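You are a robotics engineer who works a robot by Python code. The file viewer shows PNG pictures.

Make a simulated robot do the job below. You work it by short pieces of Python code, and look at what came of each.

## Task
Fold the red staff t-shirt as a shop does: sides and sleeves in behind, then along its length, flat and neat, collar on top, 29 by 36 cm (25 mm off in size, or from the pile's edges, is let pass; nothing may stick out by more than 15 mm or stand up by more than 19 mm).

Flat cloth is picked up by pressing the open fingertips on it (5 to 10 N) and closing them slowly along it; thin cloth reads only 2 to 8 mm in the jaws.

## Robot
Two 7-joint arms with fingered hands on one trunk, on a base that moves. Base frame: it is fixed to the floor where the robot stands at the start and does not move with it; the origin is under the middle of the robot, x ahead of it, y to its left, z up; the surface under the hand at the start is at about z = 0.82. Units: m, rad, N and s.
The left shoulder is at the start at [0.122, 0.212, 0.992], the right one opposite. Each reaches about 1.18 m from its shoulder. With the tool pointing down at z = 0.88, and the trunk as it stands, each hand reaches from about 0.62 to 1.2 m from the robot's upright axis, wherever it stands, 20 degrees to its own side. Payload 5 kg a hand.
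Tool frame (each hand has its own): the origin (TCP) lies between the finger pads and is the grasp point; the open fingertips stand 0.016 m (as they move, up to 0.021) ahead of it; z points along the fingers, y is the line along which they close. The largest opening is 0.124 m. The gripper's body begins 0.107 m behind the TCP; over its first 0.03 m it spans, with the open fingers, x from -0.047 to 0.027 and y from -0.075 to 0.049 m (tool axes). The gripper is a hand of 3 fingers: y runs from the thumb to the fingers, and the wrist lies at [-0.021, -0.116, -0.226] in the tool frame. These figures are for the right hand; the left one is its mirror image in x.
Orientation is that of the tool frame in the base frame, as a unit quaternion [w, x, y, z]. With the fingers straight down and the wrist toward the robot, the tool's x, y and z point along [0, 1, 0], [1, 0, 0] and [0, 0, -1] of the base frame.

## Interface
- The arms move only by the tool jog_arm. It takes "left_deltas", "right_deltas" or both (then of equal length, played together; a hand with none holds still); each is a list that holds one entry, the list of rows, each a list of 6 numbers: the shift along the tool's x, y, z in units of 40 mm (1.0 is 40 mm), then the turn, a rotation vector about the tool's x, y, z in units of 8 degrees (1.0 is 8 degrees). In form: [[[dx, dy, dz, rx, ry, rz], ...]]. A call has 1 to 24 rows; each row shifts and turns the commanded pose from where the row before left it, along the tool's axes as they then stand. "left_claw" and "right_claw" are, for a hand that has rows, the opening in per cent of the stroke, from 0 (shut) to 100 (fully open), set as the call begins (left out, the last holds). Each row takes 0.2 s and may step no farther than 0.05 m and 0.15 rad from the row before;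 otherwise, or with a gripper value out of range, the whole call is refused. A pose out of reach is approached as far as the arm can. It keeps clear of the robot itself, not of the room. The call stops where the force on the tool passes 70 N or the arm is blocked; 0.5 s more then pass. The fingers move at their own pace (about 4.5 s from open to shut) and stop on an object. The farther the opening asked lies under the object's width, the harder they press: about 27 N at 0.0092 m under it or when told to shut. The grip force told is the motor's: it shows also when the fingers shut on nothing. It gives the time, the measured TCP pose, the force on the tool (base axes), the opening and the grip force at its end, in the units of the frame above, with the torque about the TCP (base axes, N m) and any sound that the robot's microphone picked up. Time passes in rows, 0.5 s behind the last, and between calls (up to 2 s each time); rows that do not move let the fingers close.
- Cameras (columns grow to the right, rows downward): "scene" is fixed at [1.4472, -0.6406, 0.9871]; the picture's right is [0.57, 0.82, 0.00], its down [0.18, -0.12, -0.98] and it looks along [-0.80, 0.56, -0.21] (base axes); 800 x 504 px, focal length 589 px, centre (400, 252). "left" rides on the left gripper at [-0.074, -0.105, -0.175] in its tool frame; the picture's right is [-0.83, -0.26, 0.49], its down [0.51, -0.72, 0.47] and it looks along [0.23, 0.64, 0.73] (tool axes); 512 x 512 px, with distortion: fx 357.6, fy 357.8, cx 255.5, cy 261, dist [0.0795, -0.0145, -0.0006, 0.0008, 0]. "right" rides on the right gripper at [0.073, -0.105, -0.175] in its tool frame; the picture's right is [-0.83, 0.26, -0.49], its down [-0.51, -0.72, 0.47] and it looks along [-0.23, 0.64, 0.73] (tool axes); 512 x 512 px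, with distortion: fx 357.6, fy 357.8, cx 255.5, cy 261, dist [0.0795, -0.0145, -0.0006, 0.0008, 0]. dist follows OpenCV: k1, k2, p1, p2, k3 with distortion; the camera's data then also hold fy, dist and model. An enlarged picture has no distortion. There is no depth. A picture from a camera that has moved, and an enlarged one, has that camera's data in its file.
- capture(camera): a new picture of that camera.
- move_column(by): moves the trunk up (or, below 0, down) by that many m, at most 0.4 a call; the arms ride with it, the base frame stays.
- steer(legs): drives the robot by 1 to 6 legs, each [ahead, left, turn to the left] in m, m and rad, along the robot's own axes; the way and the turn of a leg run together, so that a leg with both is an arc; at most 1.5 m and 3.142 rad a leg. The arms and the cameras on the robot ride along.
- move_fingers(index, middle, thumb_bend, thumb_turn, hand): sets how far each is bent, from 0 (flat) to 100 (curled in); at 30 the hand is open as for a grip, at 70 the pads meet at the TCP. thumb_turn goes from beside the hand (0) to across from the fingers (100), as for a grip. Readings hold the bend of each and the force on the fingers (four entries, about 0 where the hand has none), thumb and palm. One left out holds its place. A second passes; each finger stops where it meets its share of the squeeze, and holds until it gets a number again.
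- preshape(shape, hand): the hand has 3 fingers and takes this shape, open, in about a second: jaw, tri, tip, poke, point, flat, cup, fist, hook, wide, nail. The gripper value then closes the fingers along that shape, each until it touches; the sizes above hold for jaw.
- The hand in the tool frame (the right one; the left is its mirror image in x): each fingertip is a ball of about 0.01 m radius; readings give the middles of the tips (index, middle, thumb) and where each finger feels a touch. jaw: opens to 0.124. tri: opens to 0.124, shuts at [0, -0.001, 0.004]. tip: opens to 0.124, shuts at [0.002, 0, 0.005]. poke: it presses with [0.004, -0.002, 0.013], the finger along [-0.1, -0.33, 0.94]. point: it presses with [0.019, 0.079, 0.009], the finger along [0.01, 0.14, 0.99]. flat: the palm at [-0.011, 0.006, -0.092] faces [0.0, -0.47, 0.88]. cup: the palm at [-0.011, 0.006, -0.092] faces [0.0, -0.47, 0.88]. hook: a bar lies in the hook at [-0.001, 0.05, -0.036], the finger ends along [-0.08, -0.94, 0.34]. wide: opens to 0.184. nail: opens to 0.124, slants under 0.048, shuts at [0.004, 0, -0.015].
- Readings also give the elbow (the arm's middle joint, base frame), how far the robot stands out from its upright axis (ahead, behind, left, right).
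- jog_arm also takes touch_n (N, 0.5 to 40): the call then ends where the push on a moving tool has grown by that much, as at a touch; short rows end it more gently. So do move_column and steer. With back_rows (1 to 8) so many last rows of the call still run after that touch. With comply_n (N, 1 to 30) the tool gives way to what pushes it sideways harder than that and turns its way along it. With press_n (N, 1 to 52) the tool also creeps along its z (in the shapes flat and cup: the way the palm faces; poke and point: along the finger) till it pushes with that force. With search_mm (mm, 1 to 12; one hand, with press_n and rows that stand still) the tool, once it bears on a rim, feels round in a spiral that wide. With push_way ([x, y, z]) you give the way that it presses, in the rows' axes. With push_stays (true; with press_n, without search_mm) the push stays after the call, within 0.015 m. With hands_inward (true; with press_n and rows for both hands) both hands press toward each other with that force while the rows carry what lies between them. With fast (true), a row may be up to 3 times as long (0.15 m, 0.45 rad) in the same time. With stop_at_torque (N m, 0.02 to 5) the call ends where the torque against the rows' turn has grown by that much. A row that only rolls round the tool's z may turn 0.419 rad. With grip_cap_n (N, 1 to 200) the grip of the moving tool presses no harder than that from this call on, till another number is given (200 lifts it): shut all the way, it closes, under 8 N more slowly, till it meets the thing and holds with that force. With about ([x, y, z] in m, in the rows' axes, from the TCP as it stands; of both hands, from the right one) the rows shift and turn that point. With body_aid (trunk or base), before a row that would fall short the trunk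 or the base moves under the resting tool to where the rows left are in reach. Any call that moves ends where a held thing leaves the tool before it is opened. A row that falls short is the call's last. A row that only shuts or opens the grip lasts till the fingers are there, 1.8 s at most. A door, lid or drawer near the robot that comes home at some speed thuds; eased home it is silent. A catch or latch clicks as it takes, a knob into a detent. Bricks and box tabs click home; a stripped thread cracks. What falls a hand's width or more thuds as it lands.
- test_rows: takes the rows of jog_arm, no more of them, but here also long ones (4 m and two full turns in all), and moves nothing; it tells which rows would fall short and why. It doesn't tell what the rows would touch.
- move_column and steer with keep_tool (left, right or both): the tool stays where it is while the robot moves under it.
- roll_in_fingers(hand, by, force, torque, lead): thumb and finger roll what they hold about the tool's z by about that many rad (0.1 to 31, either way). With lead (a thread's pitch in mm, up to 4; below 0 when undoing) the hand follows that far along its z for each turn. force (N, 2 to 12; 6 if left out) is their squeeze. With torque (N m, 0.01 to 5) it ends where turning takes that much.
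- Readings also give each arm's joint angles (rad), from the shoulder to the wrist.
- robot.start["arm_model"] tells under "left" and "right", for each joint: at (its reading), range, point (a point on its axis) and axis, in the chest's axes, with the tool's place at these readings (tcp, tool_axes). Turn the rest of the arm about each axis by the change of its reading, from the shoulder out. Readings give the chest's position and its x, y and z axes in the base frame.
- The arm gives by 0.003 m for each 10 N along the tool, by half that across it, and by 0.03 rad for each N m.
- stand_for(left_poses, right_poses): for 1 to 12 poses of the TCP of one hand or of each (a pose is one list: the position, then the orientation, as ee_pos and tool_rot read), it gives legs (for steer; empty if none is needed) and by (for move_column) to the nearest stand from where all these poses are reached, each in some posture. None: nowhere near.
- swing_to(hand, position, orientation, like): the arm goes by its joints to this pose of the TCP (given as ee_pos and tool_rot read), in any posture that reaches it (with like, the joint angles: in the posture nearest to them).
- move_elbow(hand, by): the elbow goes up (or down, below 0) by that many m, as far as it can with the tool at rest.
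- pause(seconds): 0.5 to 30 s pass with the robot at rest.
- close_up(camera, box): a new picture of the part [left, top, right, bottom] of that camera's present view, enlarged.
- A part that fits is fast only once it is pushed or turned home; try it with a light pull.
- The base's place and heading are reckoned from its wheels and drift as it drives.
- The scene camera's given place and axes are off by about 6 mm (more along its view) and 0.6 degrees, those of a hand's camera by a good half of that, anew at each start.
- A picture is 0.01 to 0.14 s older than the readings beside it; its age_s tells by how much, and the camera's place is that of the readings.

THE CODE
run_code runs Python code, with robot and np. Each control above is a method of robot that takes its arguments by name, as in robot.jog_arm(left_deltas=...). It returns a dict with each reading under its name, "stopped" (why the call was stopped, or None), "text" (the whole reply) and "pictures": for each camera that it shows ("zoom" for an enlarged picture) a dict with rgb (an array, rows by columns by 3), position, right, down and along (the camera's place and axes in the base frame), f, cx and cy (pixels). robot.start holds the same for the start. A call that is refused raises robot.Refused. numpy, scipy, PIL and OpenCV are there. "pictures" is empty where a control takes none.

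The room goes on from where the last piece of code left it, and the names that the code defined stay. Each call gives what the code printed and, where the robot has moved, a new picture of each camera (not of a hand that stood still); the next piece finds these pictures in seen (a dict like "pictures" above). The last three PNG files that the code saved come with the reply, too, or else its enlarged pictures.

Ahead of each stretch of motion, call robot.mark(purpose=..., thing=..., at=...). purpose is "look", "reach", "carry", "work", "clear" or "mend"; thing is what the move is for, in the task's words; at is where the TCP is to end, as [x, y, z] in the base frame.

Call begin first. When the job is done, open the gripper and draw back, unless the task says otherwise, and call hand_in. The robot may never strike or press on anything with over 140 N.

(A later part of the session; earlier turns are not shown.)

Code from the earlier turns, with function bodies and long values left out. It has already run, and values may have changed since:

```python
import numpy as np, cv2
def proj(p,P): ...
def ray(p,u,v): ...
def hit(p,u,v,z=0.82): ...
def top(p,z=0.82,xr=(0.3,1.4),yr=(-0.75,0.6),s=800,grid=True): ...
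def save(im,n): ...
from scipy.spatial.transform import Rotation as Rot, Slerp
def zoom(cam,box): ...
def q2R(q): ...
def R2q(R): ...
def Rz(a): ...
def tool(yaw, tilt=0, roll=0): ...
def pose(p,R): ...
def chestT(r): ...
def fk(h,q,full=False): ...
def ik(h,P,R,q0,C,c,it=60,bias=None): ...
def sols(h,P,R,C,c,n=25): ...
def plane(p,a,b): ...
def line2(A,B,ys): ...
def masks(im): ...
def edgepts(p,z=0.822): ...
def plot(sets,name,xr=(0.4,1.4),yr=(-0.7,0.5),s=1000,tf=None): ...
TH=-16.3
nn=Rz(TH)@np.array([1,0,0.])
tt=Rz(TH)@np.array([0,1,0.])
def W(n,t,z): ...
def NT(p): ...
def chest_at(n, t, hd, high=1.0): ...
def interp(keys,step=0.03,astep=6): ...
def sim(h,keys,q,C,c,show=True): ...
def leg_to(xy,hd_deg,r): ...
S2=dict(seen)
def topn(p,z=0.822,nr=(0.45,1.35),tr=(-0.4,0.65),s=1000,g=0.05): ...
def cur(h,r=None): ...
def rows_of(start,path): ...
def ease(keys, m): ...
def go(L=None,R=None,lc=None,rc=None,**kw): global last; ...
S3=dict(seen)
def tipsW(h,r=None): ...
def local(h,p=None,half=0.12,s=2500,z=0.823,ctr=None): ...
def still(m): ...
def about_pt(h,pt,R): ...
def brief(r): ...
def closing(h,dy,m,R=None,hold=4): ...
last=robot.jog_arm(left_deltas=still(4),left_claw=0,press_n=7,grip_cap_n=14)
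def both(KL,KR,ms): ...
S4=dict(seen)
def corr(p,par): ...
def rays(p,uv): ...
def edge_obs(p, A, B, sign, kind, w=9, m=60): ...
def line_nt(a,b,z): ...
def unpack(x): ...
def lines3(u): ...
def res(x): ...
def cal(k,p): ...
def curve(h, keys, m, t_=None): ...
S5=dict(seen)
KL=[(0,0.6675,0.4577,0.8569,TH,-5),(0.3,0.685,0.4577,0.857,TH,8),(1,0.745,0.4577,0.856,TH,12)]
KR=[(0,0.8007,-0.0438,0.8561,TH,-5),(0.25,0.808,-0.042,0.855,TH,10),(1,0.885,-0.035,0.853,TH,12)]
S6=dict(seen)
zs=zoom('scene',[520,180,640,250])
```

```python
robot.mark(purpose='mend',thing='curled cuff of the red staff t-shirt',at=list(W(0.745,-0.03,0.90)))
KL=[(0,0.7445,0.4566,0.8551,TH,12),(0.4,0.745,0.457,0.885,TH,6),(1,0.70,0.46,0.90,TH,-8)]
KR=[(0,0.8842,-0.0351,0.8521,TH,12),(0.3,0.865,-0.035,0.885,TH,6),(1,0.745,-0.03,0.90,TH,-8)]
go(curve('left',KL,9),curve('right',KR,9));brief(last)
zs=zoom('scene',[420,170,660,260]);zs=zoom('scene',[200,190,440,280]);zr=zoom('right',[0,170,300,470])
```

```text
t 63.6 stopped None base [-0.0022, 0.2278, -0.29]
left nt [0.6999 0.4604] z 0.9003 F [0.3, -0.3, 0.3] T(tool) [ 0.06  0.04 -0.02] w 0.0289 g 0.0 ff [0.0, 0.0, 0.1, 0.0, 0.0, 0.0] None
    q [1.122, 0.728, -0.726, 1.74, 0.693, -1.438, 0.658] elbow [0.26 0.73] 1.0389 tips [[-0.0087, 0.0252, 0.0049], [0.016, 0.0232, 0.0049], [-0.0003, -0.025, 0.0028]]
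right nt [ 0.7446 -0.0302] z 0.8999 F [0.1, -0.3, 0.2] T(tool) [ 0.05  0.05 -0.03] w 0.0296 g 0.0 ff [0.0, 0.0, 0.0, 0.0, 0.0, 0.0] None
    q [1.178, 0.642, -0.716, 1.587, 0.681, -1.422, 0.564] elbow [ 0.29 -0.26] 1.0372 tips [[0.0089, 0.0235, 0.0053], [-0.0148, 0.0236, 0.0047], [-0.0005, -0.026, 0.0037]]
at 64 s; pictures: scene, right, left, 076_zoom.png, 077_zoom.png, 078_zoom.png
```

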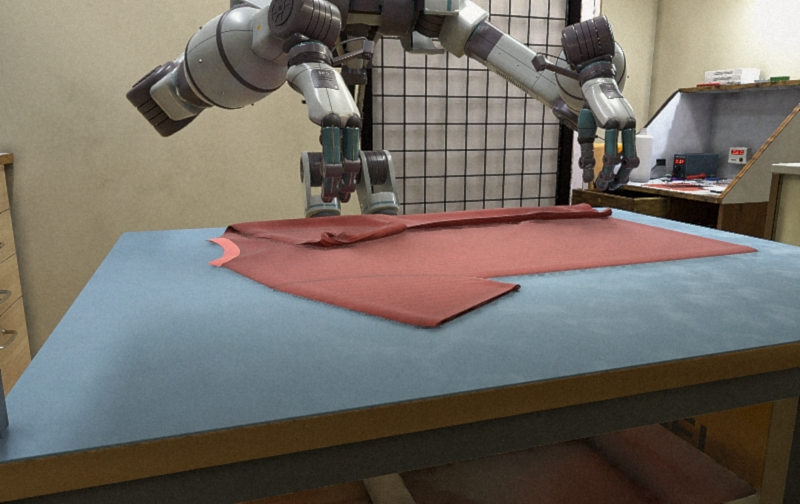

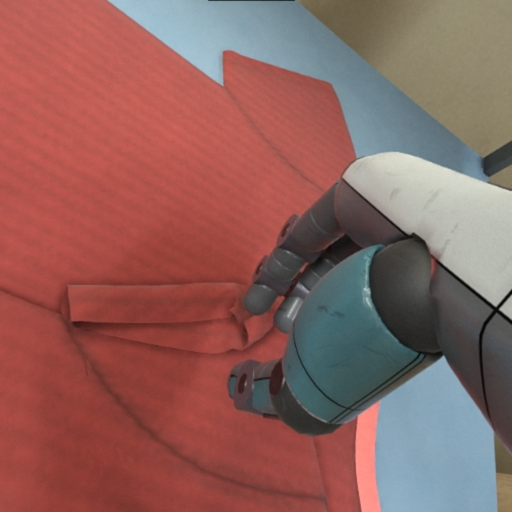

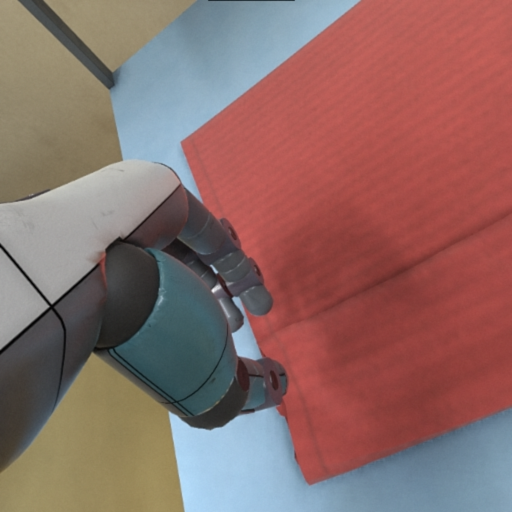

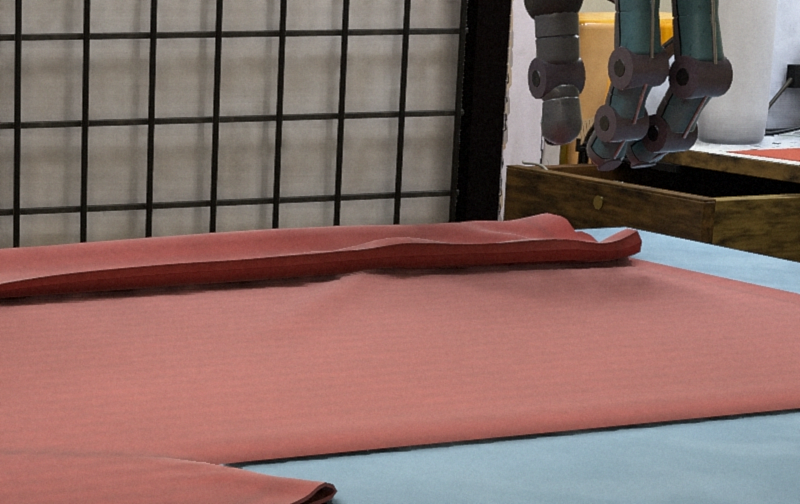

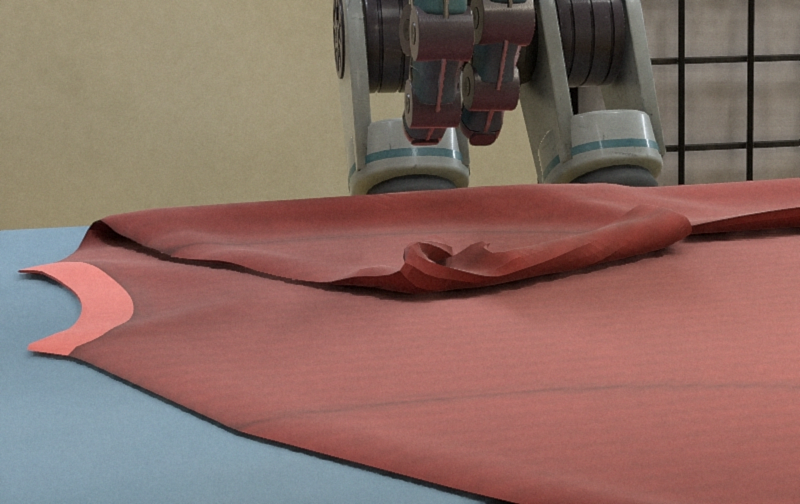

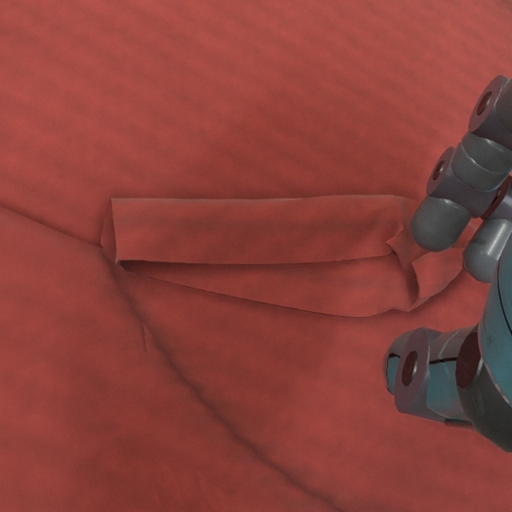

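```python
S7=dict(seen)
save(topn(cal('right',zr),z=0.838,nr=(0.64,0.88),tr=(-0.1,0.14),s=3500,g=0.02),'a.png')
save(topn(cal('left',S7['left']),z=0.83,nr=(0.56,1.02),tr=(0.1,0.6),s=1800,g=0.02),'b.png')
def tri(obs):
    A=np.zeros((3,3));b=np.zeros(3)
    for p,u,v in obs:
        d=ray(p,u,v);M=np.eye(3)-np.outer(d,d);A+=M;b+=M@p['position']
    X=np.linalg.solve(A,b);return np.r_[NT(X),X[2]].round(4),[ (proj(p,X)-[u,v]).round(1) for p,u,v in obs]
def onplane(p,u,v,n=None,t=None):
    d=ray(p,u,v);a=nn if n is not None else tt;c=n if n is not None else t
    X=p['position']+d*(c-p['position']@a)/(d@a);return np.r_[NT(X),X[2]].round(4)
sc=cal('scene',zs)
print('shoulder fold top',onplane(sc,100,220,n=0.63),'mid',onplane(sc,300,200,n=0.635),onplane(sc,600,184,n=0.635))
print('lip',onplane(sc,655,207,t=0.075),onplane(sc,425,243,t=-0.04),onplane(sc,420,294,t=-0.04))
sc=cal('scene',zoom('scene',[420,170,660,260]))
print('hem',onplane(sc,548,214,t=0.485),onplane(sc,636,230,t=0.485),onplane(sc,400,238,n=0.715),onplane(sc,200,240,n=0.63),onplane(sc,400,225,n=0.63))
```

```text
shoulder fold top [ 0.63   -0.1727  0.8334] mid [ 0.635  -0.0807  0.8388] [0.635  0.069  0.8392]
lip [0.7033 0.075  0.8378] [ 0.726  -0.04    0.8313] [ 0.7123 -0.04    0.8055]
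hem [0.6191 0.485  0.8379] [0.6962 0.485  0.8389] [0.715  0.3262 0.8445] [0.63   0.2571 0.835 ] [0.63   0.38   0.8376]
at 64 s; pictures: a.png, b.png
```

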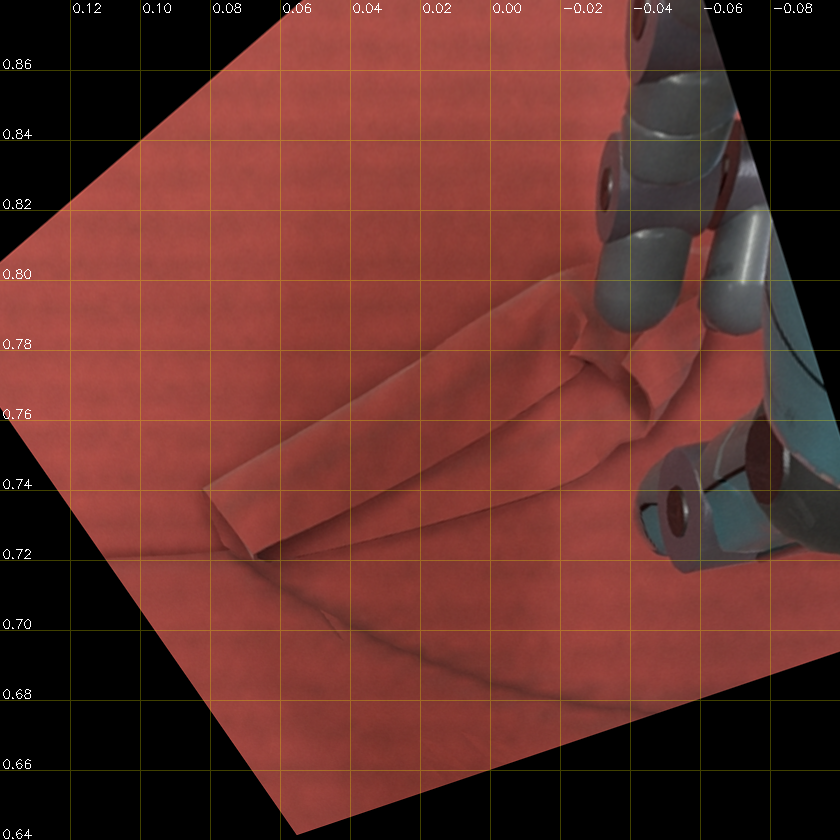

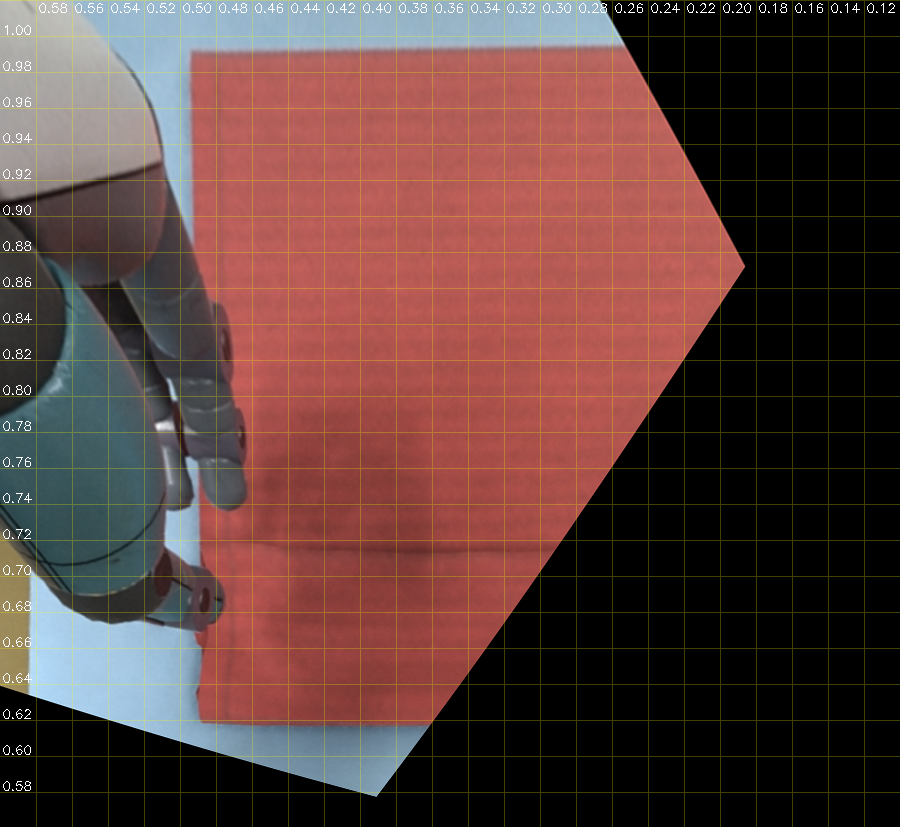

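```python
yc=TH+30;dd=np.array([np.cos(np.radians(30)),np.sin(np.radians(30))])
fp=np.array([0.752,-0.006]);tc=fp-dd*0.0235+np.array([-0.5,0.866])*0.003
robot.mark(purpose='mend',thing='curled cuff of the red staff t-shirt',at=list(W(*tc,0.845)))
KR=[(0,0.7446,-0.0302,0.8999,TH,-8),(0.6,tc[0],tc[1],0.872,yc-4,1),(1,tc[0],tc[1],0.852,yc,3.5)]
go(R=curve('right',KR,8))
last=robot.jog_arm(right_deltas=still(7),press_n=5);brief(last)
zr=zoom('right',[60,200,340,480]);zs=zoom('scene',[280,190,420,280])
```

```text
t 67.2 stopped None base [-0.0021, 0.2278, -0.29]
left nt [0.6997 0.4603] z 0.9001 F [0.0, -0.2, 0.0] T(tool) [ 0.02  0.02 -0.01] w 0.0289 g 0.1 ff [0.0, 0.0, 0.0, 0.0, 0.0, 0.1] None
    q [1.124, 0.728, -0.726, 1.74, 0.695, -1.44, 0.658] elbow [0.26 0.73] 1.0379 tips [[-0.0087, 0.0252, 0.0049], [0.016, 0.0232, 0.0049], [-0.0003, -0.025, 0.0028]]
right nt [ 0.7309 -0.0143] z 0.8406 F [-0.8, 0.0, 3.6] T(tool) [ 0.03 -0.05  0.03] w 0.03 g 0.0 ff [0.0, 0.0, 0.0, 0.0, 0.0, 0.1] None
    q [1.052, 0.726, -0.721, 1.593, 0.935, -1.002, 0.01] elbow [ 0.24 -0.29] 1.019 tips [[0.0089, 0.0235, 0.0053], [-0.0148, 0.0236, 0.0047], [-0.0005, -0.026, 0.0037]]
at 67 s; pictures: scene, right, 083_zoom.png, 084_zoom.png
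```

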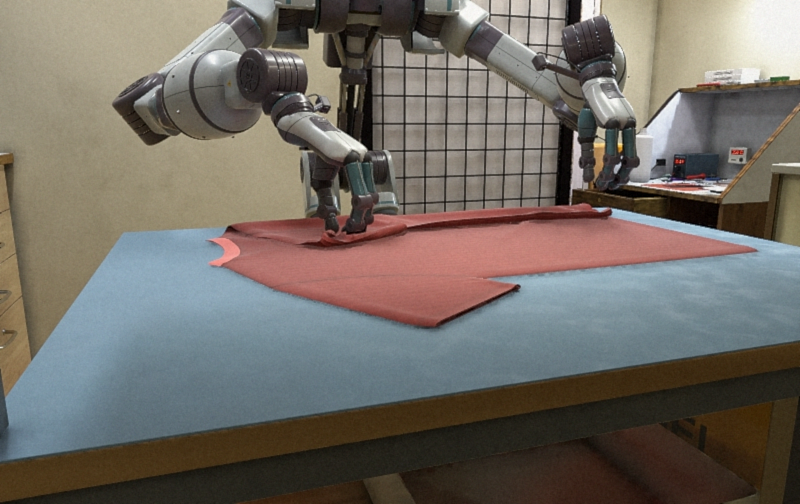

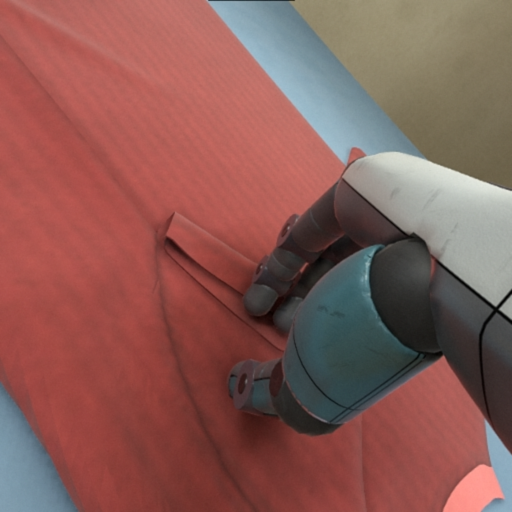

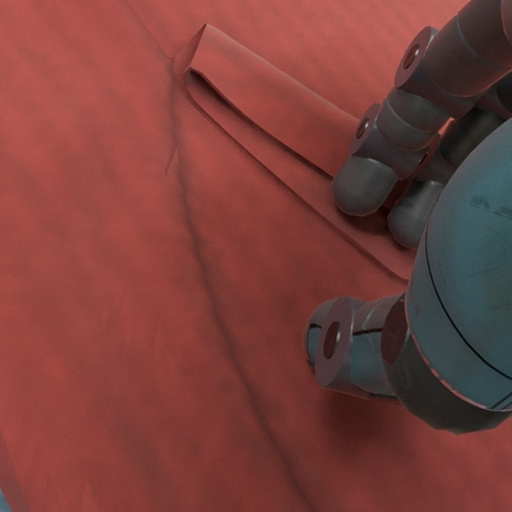

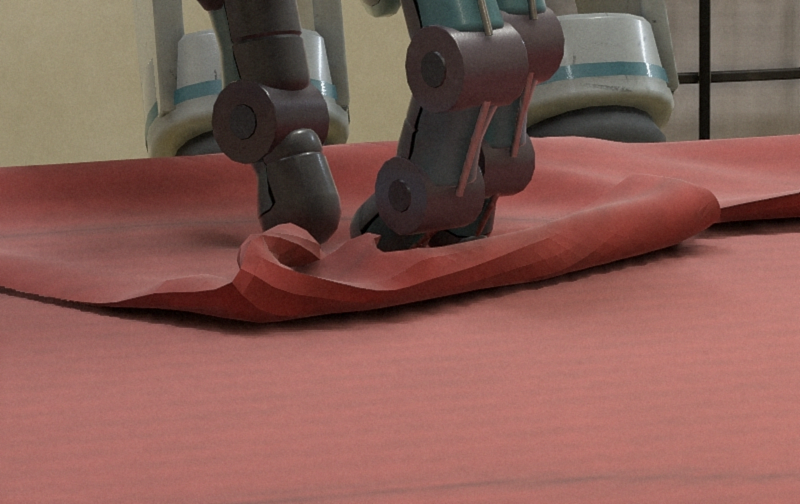

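```python
def spread(h,dy,m,R):
    P,Q=cur(h);d=Q[:,1].copy();d[2]=0;d/=np.linalg.norm(d)
    sl=Slerp([0,1],Rot.from_matrix([Q,R]))
    return [(P+d*dy*i/m,sl(i/m).as_matrix()) for i in range(1,m+1)]
go(R=spread('right',0.036,13,tool(yc,1.2)),rc=82,press_n=4);brief(last)
zr=zoom('right',[60,150,340,430]);zs=zoom('scene',[280,190,420,280])
```

```text
t 70.3 stopped None base [-0.0021, 0.2278, -0.29]
left nt [0.7001 0.4603] z 0.9 F [0.0, -0.3, 0.0] T(tool) [ 0.02  0.05 -0.03] w 0.0289 g 0.1 ff [0.0, 0.0, 0.0, 0.1, 0.0, 0.0] None
    q [1.126, 0.728, -0.726, 1.74, 0.695, -1.44, 0.658] elbow [0.26 0.73] 1.0379 tips [[-0.0087, 0.0252, 0.0049], [0.016, 0.0232, 0.0049], [-0.0003, -0.025, 0.0028]]
right nt [0.7627 0.0042] z 0.8382 F [-1.5, 0.0, 2.4] T(tool) [ 0.06 -0.09  0.05] w 0.0927 g 0.8 ff [0.0, 0.0, 0.0, 0.0, 0.0, 0.0] None
    q [1.131, 0.646, -0.752, 1.478, 0.932, -1.052, -0.024] elbow [ 0.27 -0.26] 1.0208 tips [[0.0089, 0.0537, 0.0045], [-0.0161, 0.0554, 0.0049], [0.0009, -0.0601, 0.003]]
at 71 s; pictures: scene, right, 087_zoom.png, 088_zoom.png
```

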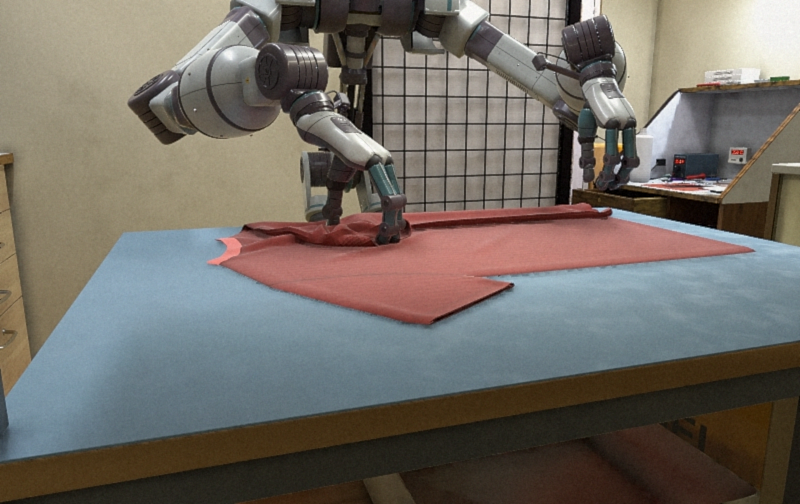

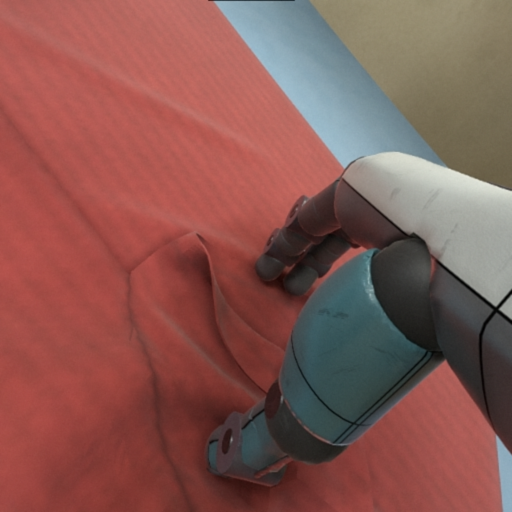

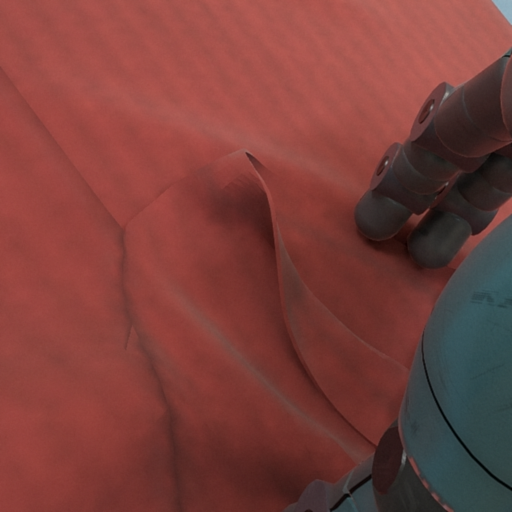

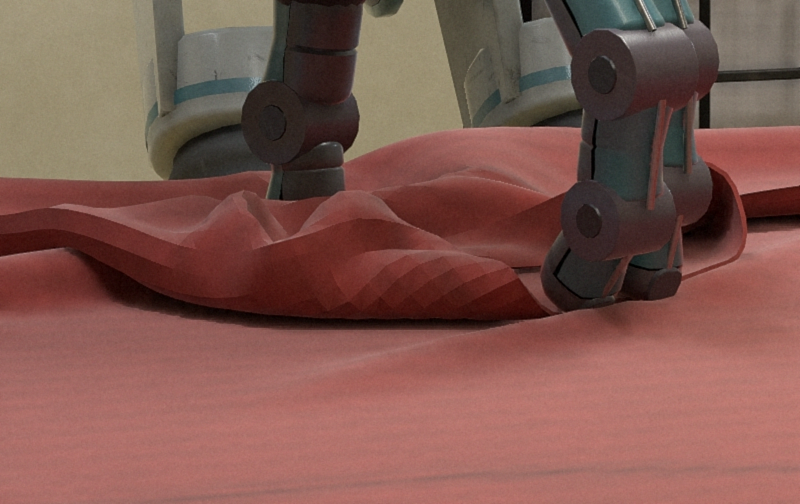

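```python
brief(last)
S8={k:robot.capture(camera=k)['pictures'][k] for k in ['scene','left','right']}
save(topn(cal('scene',S8['scene']),z=0.823,nr=(0.5,1.3)),'a.png')
zs=zoom('scene',[190,180,440,300]);save(zs['rgb'],'b.png')
save(topn(cal('right',S8['right']),z=0.829,nr=(0.6,1.1),tr=(-0.25,0.35),s=1600,g=0.02),'c.png')
```

```text
t 70.3 stopped None base [-0.0021, 0.2278, -0.29]
left nt [0.7001 0.4603] z 0.9 F [0.0, -0.3, 0.0] T(tool) [ 0.02  0.05 -0.03] w 0.0289 g 0.1 ff [0.0, 0.0, 0.0, 0.1, 0.0, 0.0] None
    q [1.126, 0.728, -0.726, 1.74, 0.695, -1.44, 0.658] elbow [0.26 0.73] 1.0379 tips [[-0.0087, 0.0252, 0.0049], [0.016, 0.0232, 0.0049], [-0.0003, -0.025, 0.0028]]
right nt [0.7627 0.0042] z 0.8382 F [-1.5, 0.0, 2.4] T(tool) [ 0.06 -0.09  0.05] w 0.0927 g 0.8 ff [0.0, 0.0, 0.0, 0.0, 0.0, 0.0] None
    q [1.131, 0.646, -0.752, 1.478, 0.932, -1.052, -0.024] elbow [ 0.27 -0.26] 1.0208 tips [[0.0089, 0.0537, 0.0045], [-0.0161, 0.0554, 0.0049], [0.0009, -0.0601, 0.003]]
at 71 s; pictures: a.png, b.png, c.png
```

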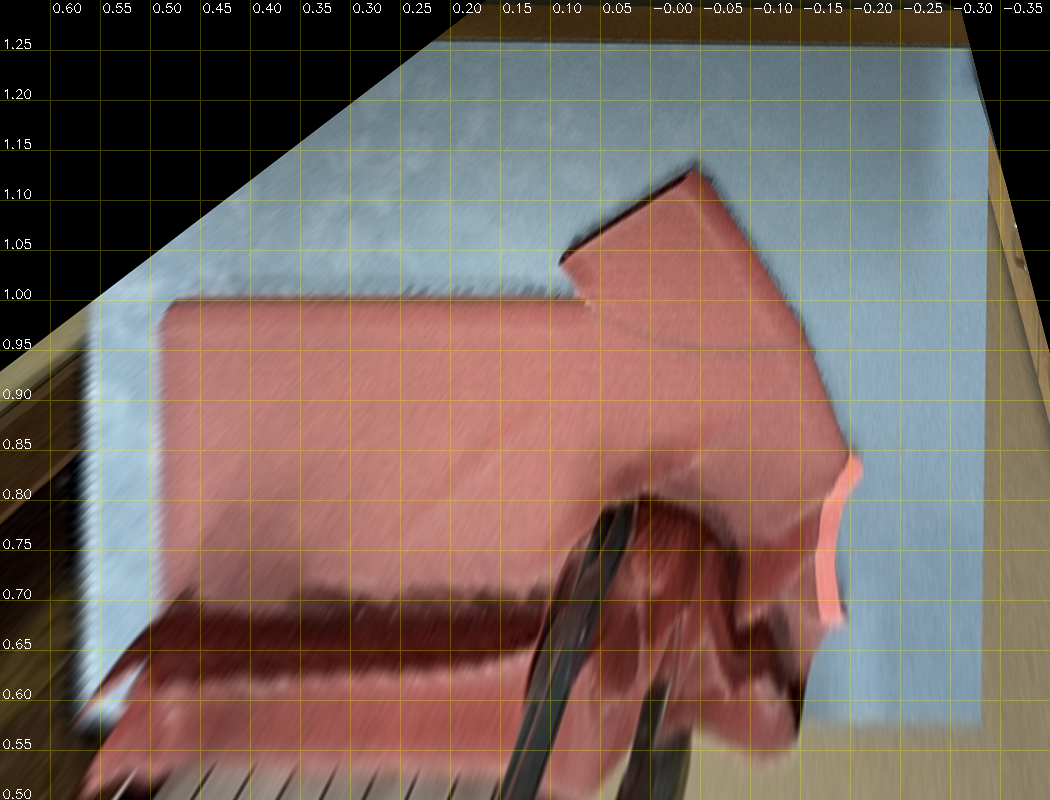

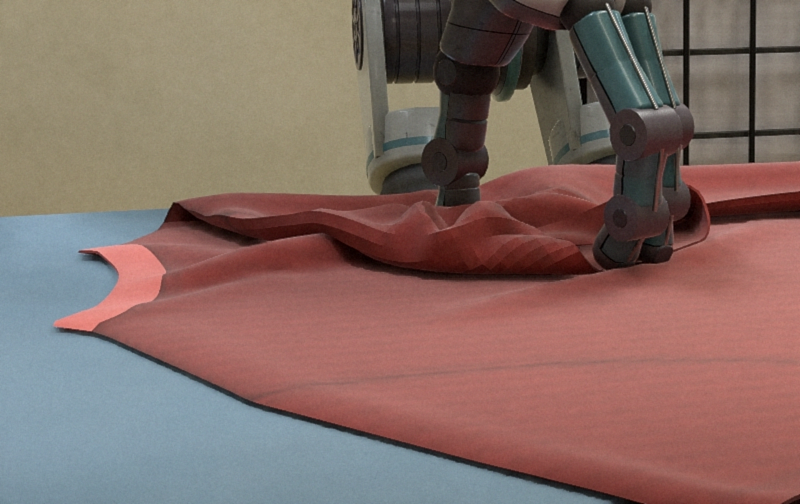

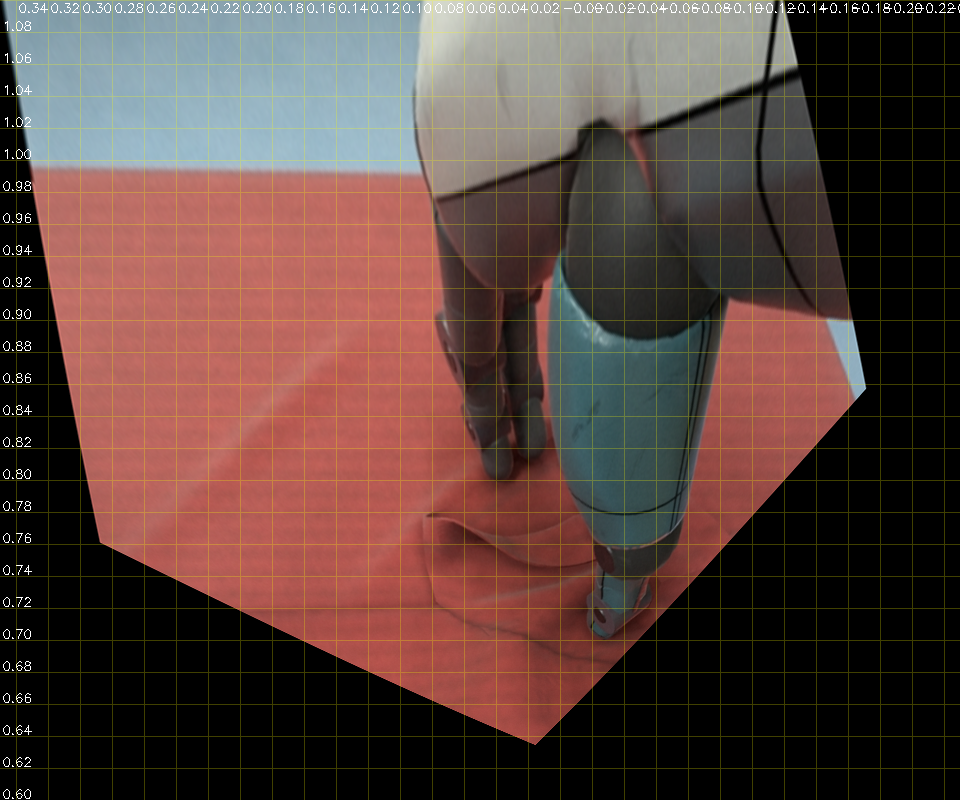

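```python
robot.mark(purpose='mend',thing='near sleeve of the red staff t-shirt',at=list(W(0.72,-0.10,0.95)))
KR=[(0,0.7627,0.0042,0.8382,yc,1.2),(0.3,0.7627,0.0042,0.875,yc,0),(1,0.72,-0.11,0.95,TH,-10)]
go(R=curve('right',KR,10));brief(last)
zs=zoom('scene',[190,180,440,300])
```

```text
t 73.1 stopped None base [-0.0021, 0.2278, -0.29]
left nt [0.7002 0.4605] z 0.8997 F [0.3, -0.4, -0.1] T(tool) [ 0.06  0.05 -0.02] w 0.0289 g 0.1 ff [0.1, 0.0, 0.1, 0.0, 0.0, 0.0] None
    q [1.126, 0.728, -0.726, 1.74, 0.695, -1.44, 0.658] elbow [0.26 0.73] 1.0379 tips [[-0.0087, 0.0252, 0.0049], [0.016, 0.0232, 0.0049], [-0.0003, -0.025, 0.0028]]
right nt [ 0.7192 -0.1105] z 0.9479 F [0.2, 0.1, 0.2] T(tool) [ 0.02 -0.03  0.01] w 0.0996 g 0.0 ff [0.1, 0.0, 0.0, 0.1, 0.0, 0.1] None
    q [1.199, 0.791, -0.668, 1.637, 0.836, -1.457, 0.504] elbow [ 0.26 -0.32] 1.0729 tips [[0.0086, 0.0611, 0.0044], [-0.0162, 0.0607, 0.0051], [-0.0003, -0.0612, 0.0028]]
at 73 s; pictures: scene, right, 095_zoom.png
```

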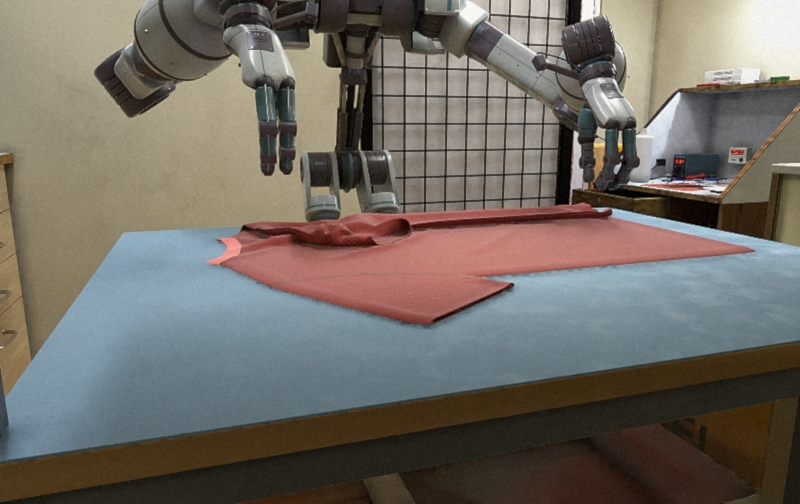

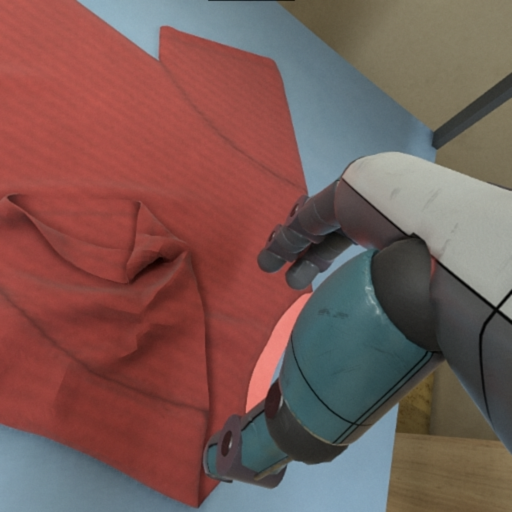

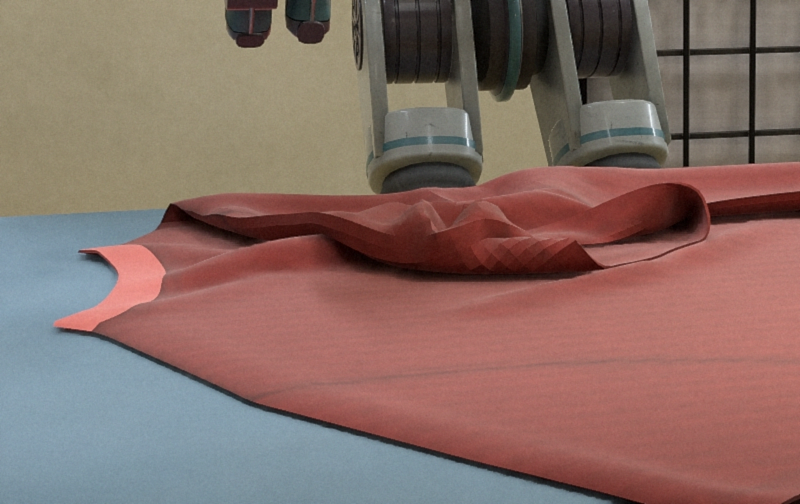

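```python
S9=dict(seen)
zr=zoom('right',[0,170,260,430])
save(topn(cal('right',S9['right']),z=0.829,nr=(0.57,1.17),tr=(-0.27,0.25),s=1700,g=0.02),'a.png')
save(zr['rgb'],'b.png')
save(topn(cal('right',zr),z=0.838,nr=(0.64,0.88),tr=(-0.12,0.12),s=3500,g=0.02),'c.png')
```

```text
at 73 s; pictures: a.png, b.png, c.png
```

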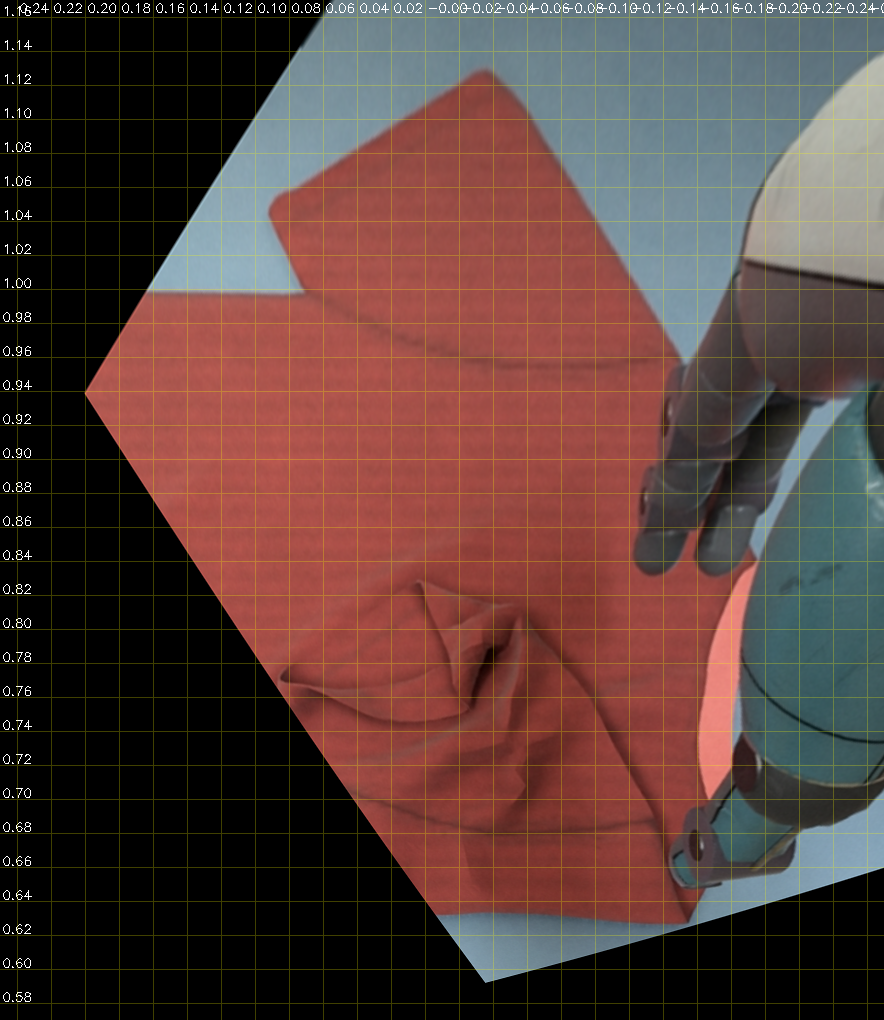

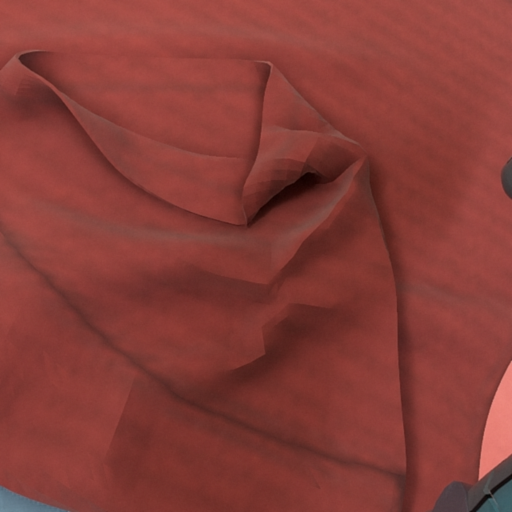

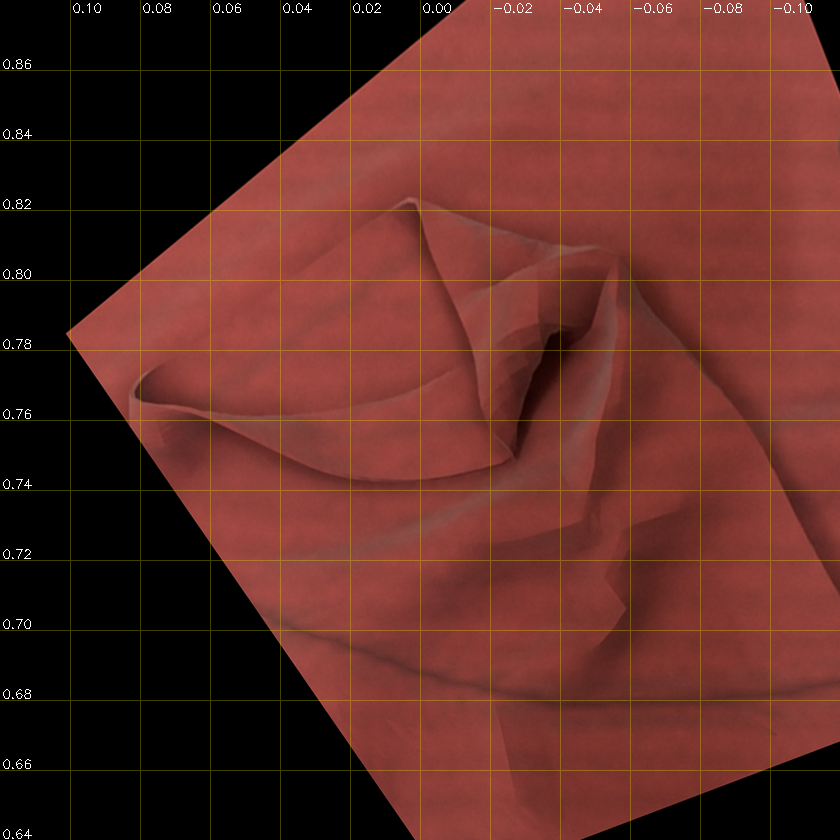

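```python
robot.mark(purpose='mend',thing='tip of the near sleeve of the red staff t-shirt',at=list(W(0.762,-0.025,0.885)))
KR=[(0,0.7192,-0.1105,0.9479,TH,-10),(1,0.762,-0.025,0.89,TH+95,0)]
R=curve('right',KR,17)
print(robot.test_rows(right_deltas=[rows_of(cur('right'),R+[(W(0.762,-0.025,0.84),tool(TH+95)),(W(0.86,-0.035,0.85),tool(TH+95))])])['text'])
go(R=R,rc=22);brief(last)
zr2=zoom('right',[100,200,340,440]);zs=zoom('scene',[270,190,420,270])
```

```text
right hand would fall short: row 19 (row 19: the arm is stretched; short by 0.025 m and 0.0 rad; the last pose is in reach with the trunk moved by -0.05 m; with body_aid the robot looks for a place from which the rows are in reach)
right fingertips at the last pose, as now bent (base frame): [[0.819, -0.214, 0.845], [0.843, -0.219, 0.845], [0.804, -0.336, 0.847]]
t 77.0 stopped None base [-0.0021, 0.2278, -0.29]
left nt [0.7001 0.4605] z 0.8997 F [0.1, -0.4, 0.0] T(tool) [ 0.03  0.06 -0.03] w 0.0289 g 0.0 ff [0.1, 0.1, 0.1, 0.0, 0.1, 0.0] None
    q [1.124, 0.728, -0.726, 1.738, 0.695, -1.44, 0.658] elbow [0.26 0.73] 1.0379 tips [[-0.0087, 0.0252, 0.0049], [0.016, 0.0232, 0.0049], [-0.0003, -0.025, 0.0028]]
right nt [ 0.7622 -0.0251] z 0.8902 F [-1.1, 1.4, 0.5] T(tool) [ 0.21 -0.23  0.1 ] w 0.0262 g 0.0 ff [0.1, 0.1, 0.0, 0.0, 0.1, 0.0] None
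    q [1.391, 0.524, -0.764, 1.002, 1.536, -1.574, -1.391] elbow [ 0.36 -0.21] 1.0889 tips [[0.0087, 0.023, 0.0049], [-0.015, 0.0231, 0.0042], [-0.0002, -0.0248, 0.0035]]
at 77 s; pictures: scene, right, 100_zoom.png, 101_zoom.png
```

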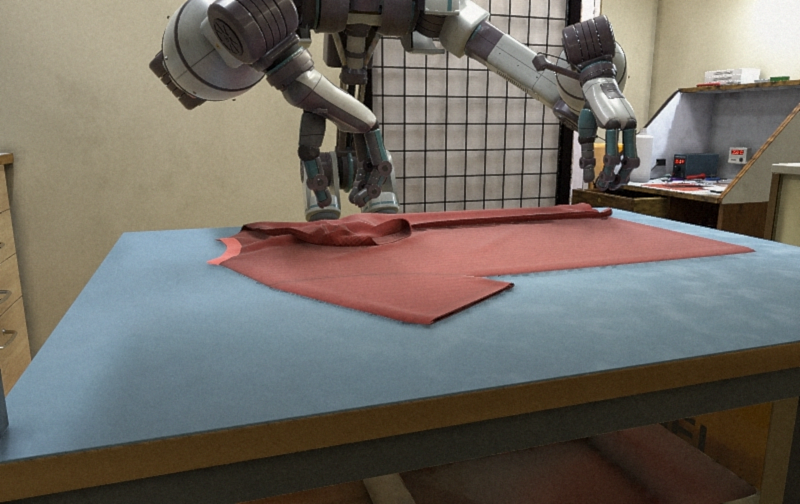

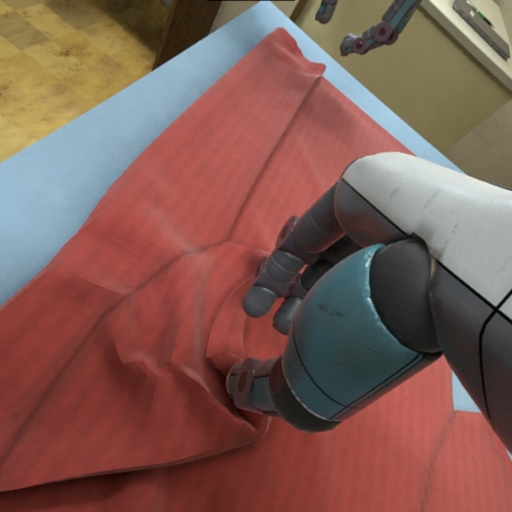

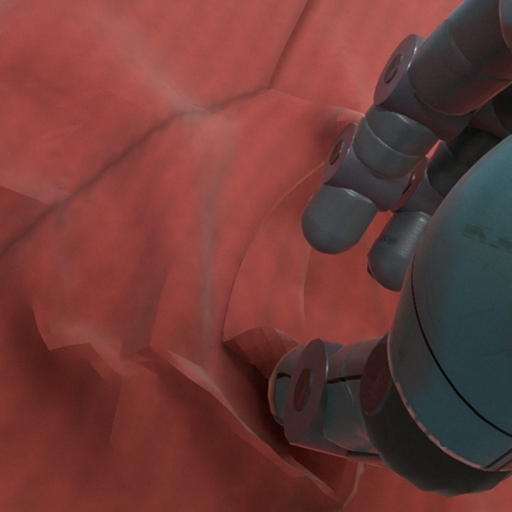

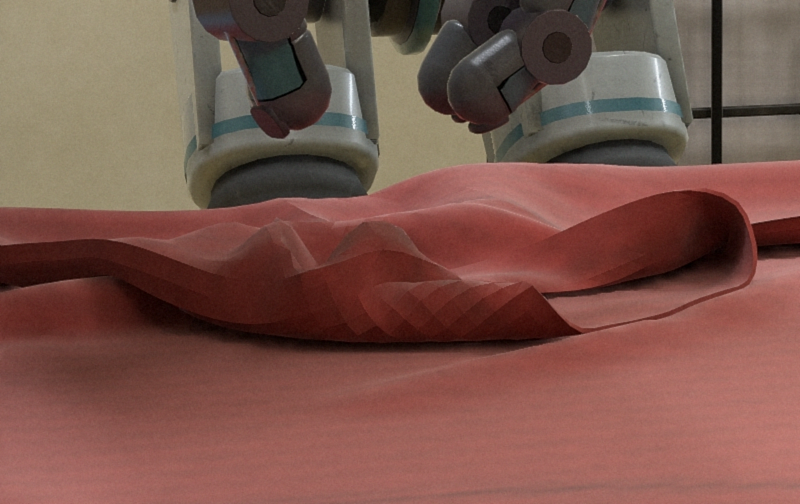

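```python
S10=dict(seen)
A=cal('right',zr);B=cal('right',zr2);Cc=cal('scene',zs)
print('tip',tri([(A,246,225),(B,224,341)]))
print('armpit',tri([(cal('right',S7['right']),61,313),(cal('right',S10['right']),227,241)]))
print('wrinkle',tri([(A,264,352),(B,50,350)]),tri([(A,268,284),(B,152,348)]))
print('corner',tri([(A,366,158),(B,338,503)]))
print('cone top',tri([(A,268,165),(B,266,327),(Cc,375,223)]))
print('C',tri([(A,20,55),(Cc,745,205)]))
for P in tipsW('right'): print(proj(Cc,P))
im=topn(B,z=0.838,nr=(0.64,0.88),tr=(-0.12,0.12),s=3500,g=0.02);save(im,'a.png')
save(topn(cal('right',S10['right']),z=0.83,nr=(0.55,1.05),tr=(-0.2,0.6),s=1400,g=0.02),'b.png')
```

```text
tip (array([ 0.7506, -0.0265,  0.835 ]), [array([ 0.1, -0.3]), array([-0.4, -0. ])])
armpit (array([0.7229, 0.0755, 0.8344]), [array([-1.1,  2.1]), array([1.5, 0.6])])
wrinkle (array([ 0.706 , -0.0582,  0.8402]), [array([-0.1,  0.5]), array([0.7, 0.1])]) (array([ 0.7291, -0.0461,  0.8481]), [array([ 0.2, -0.9]), array([-1.3, -0.2])])
corner (array([ 0.8006, -0.0563,  0.8469]), [array([ 0.2, -0.4]), array([-0.7, -0.2])])
cone top (array([ 0.7639, -0.0245,  0.8508]), [array([-4.6, 19.5]), array([15.4, 16.5]), array([ 17.9, -10.4])])
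C (array([0.7635, 0.0763, 0.8481]), [array([2.5, 2.9]), array([ 4.4, -2.2])])
[457.52741899  74.32778705]
[488.92140839  81.64083658]
[296.02576363  81.72171359]
at 77 s; pictures: a.png, b.png
```

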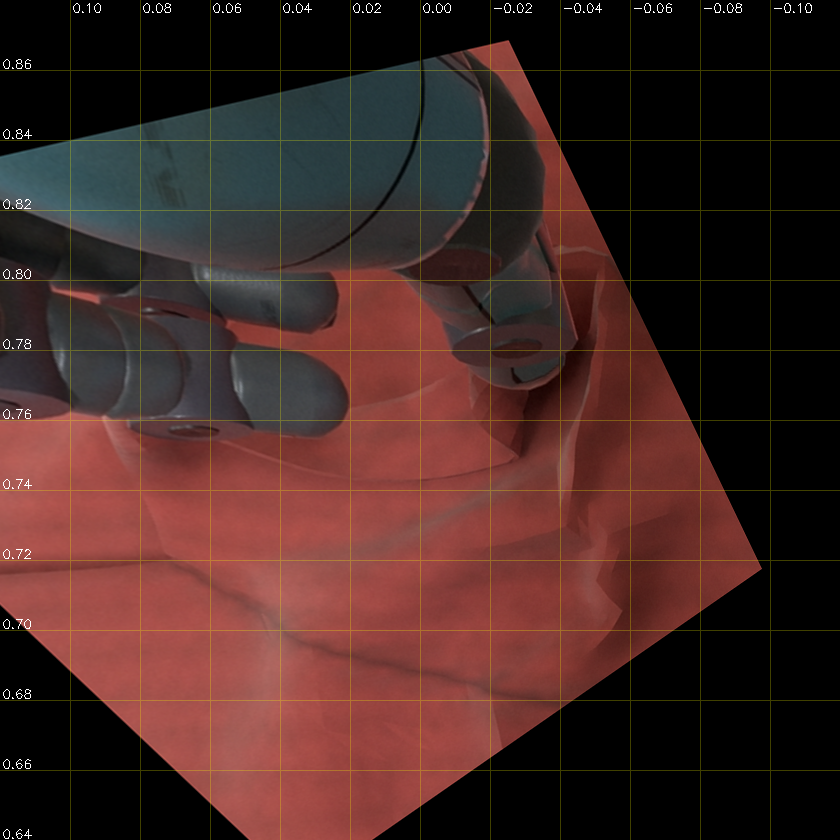

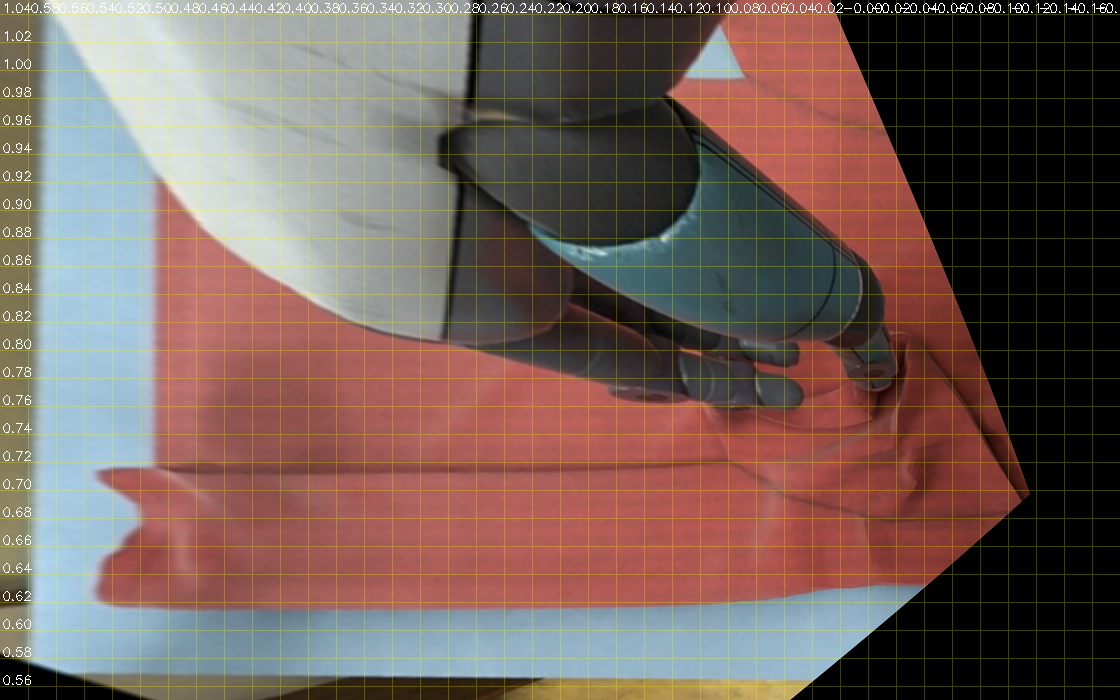

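```python
p=cal('right',S4['right']);p3=cal('right',S3['right']);p2=cal('right',S2['right'])
print('bag corner',tri([(p,114,376),(p3,60,439),(p2,45,425)]))
print('leg foot',tri([(p,197,443),(p2,117,477)]))
for uv in [(114,376),(0,318),(58,251),(197,443),(45,245)]: print(uv,NT(hit(p,*uv,0.03)).round(3))
pl=cal('left',S4['left'])
for z in [0.0,0.2,0.3]: print(z,[NT(hit(pl,*uv,z)).round(3) for uv in [(360,423),(450,388),(343,414),(440,367),(511,395)]])
pl5=cal('left',S5['left']);print(NT(hit(pl5,500,460,0.2)),NT(hit(pl5,500,460,0.1)))
pr=cal('right',S10['right']);print('side cabinet',[NT(hit(pr,*uv,z)).round(2) for uv,z in [((420,5),0.85),((511,88),0.85),((155,68),0.0)]])
```

```text
bag corner (array([ 0.625 , -0.0325,  0.0508]), [array([0.5, 0.6]), array([-0.1,  0.8]), array([-0.4, -1. ])])
leg foot (array([ 0.5676, -0.3021,  0.036 ]), [array([0.1, 0.2]), array([-0. , -0.1])])
(114, 376) [ 0.632 -0.032]
(0, 318) [0.648 0.264]
(58, 251) [0.872 0.269]
(197, 443) [ 0.569 -0.304]
(45, 245) [0.87  0.304]
0.0 [array([0.708, 0.593]), array([0.699, 0.355]), array([0.744, 0.625]), array([0.75 , 0.347]), array([0.641, 0.255])]
0.2 [array([0.661, 0.552]), array([0.654, 0.361]), array([0.69 , 0.579]), array([0.695, 0.355]), array([0.607, 0.281])]
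0.3 [array([0.638, 0.532]), array([0.632, 0.364]), array([0.663, 0.555]), array([0.668, 0.359]), array([0.59 , 0.293])]
[0.14611627 0.35851063] [0.08651503 0.35530298]
side cabinet [array([0.86, 1.29]), array([1.26, 1.32]), array([0.1 , 1.47])]
at 77 s; pictures: none, as the robot has not moved
```

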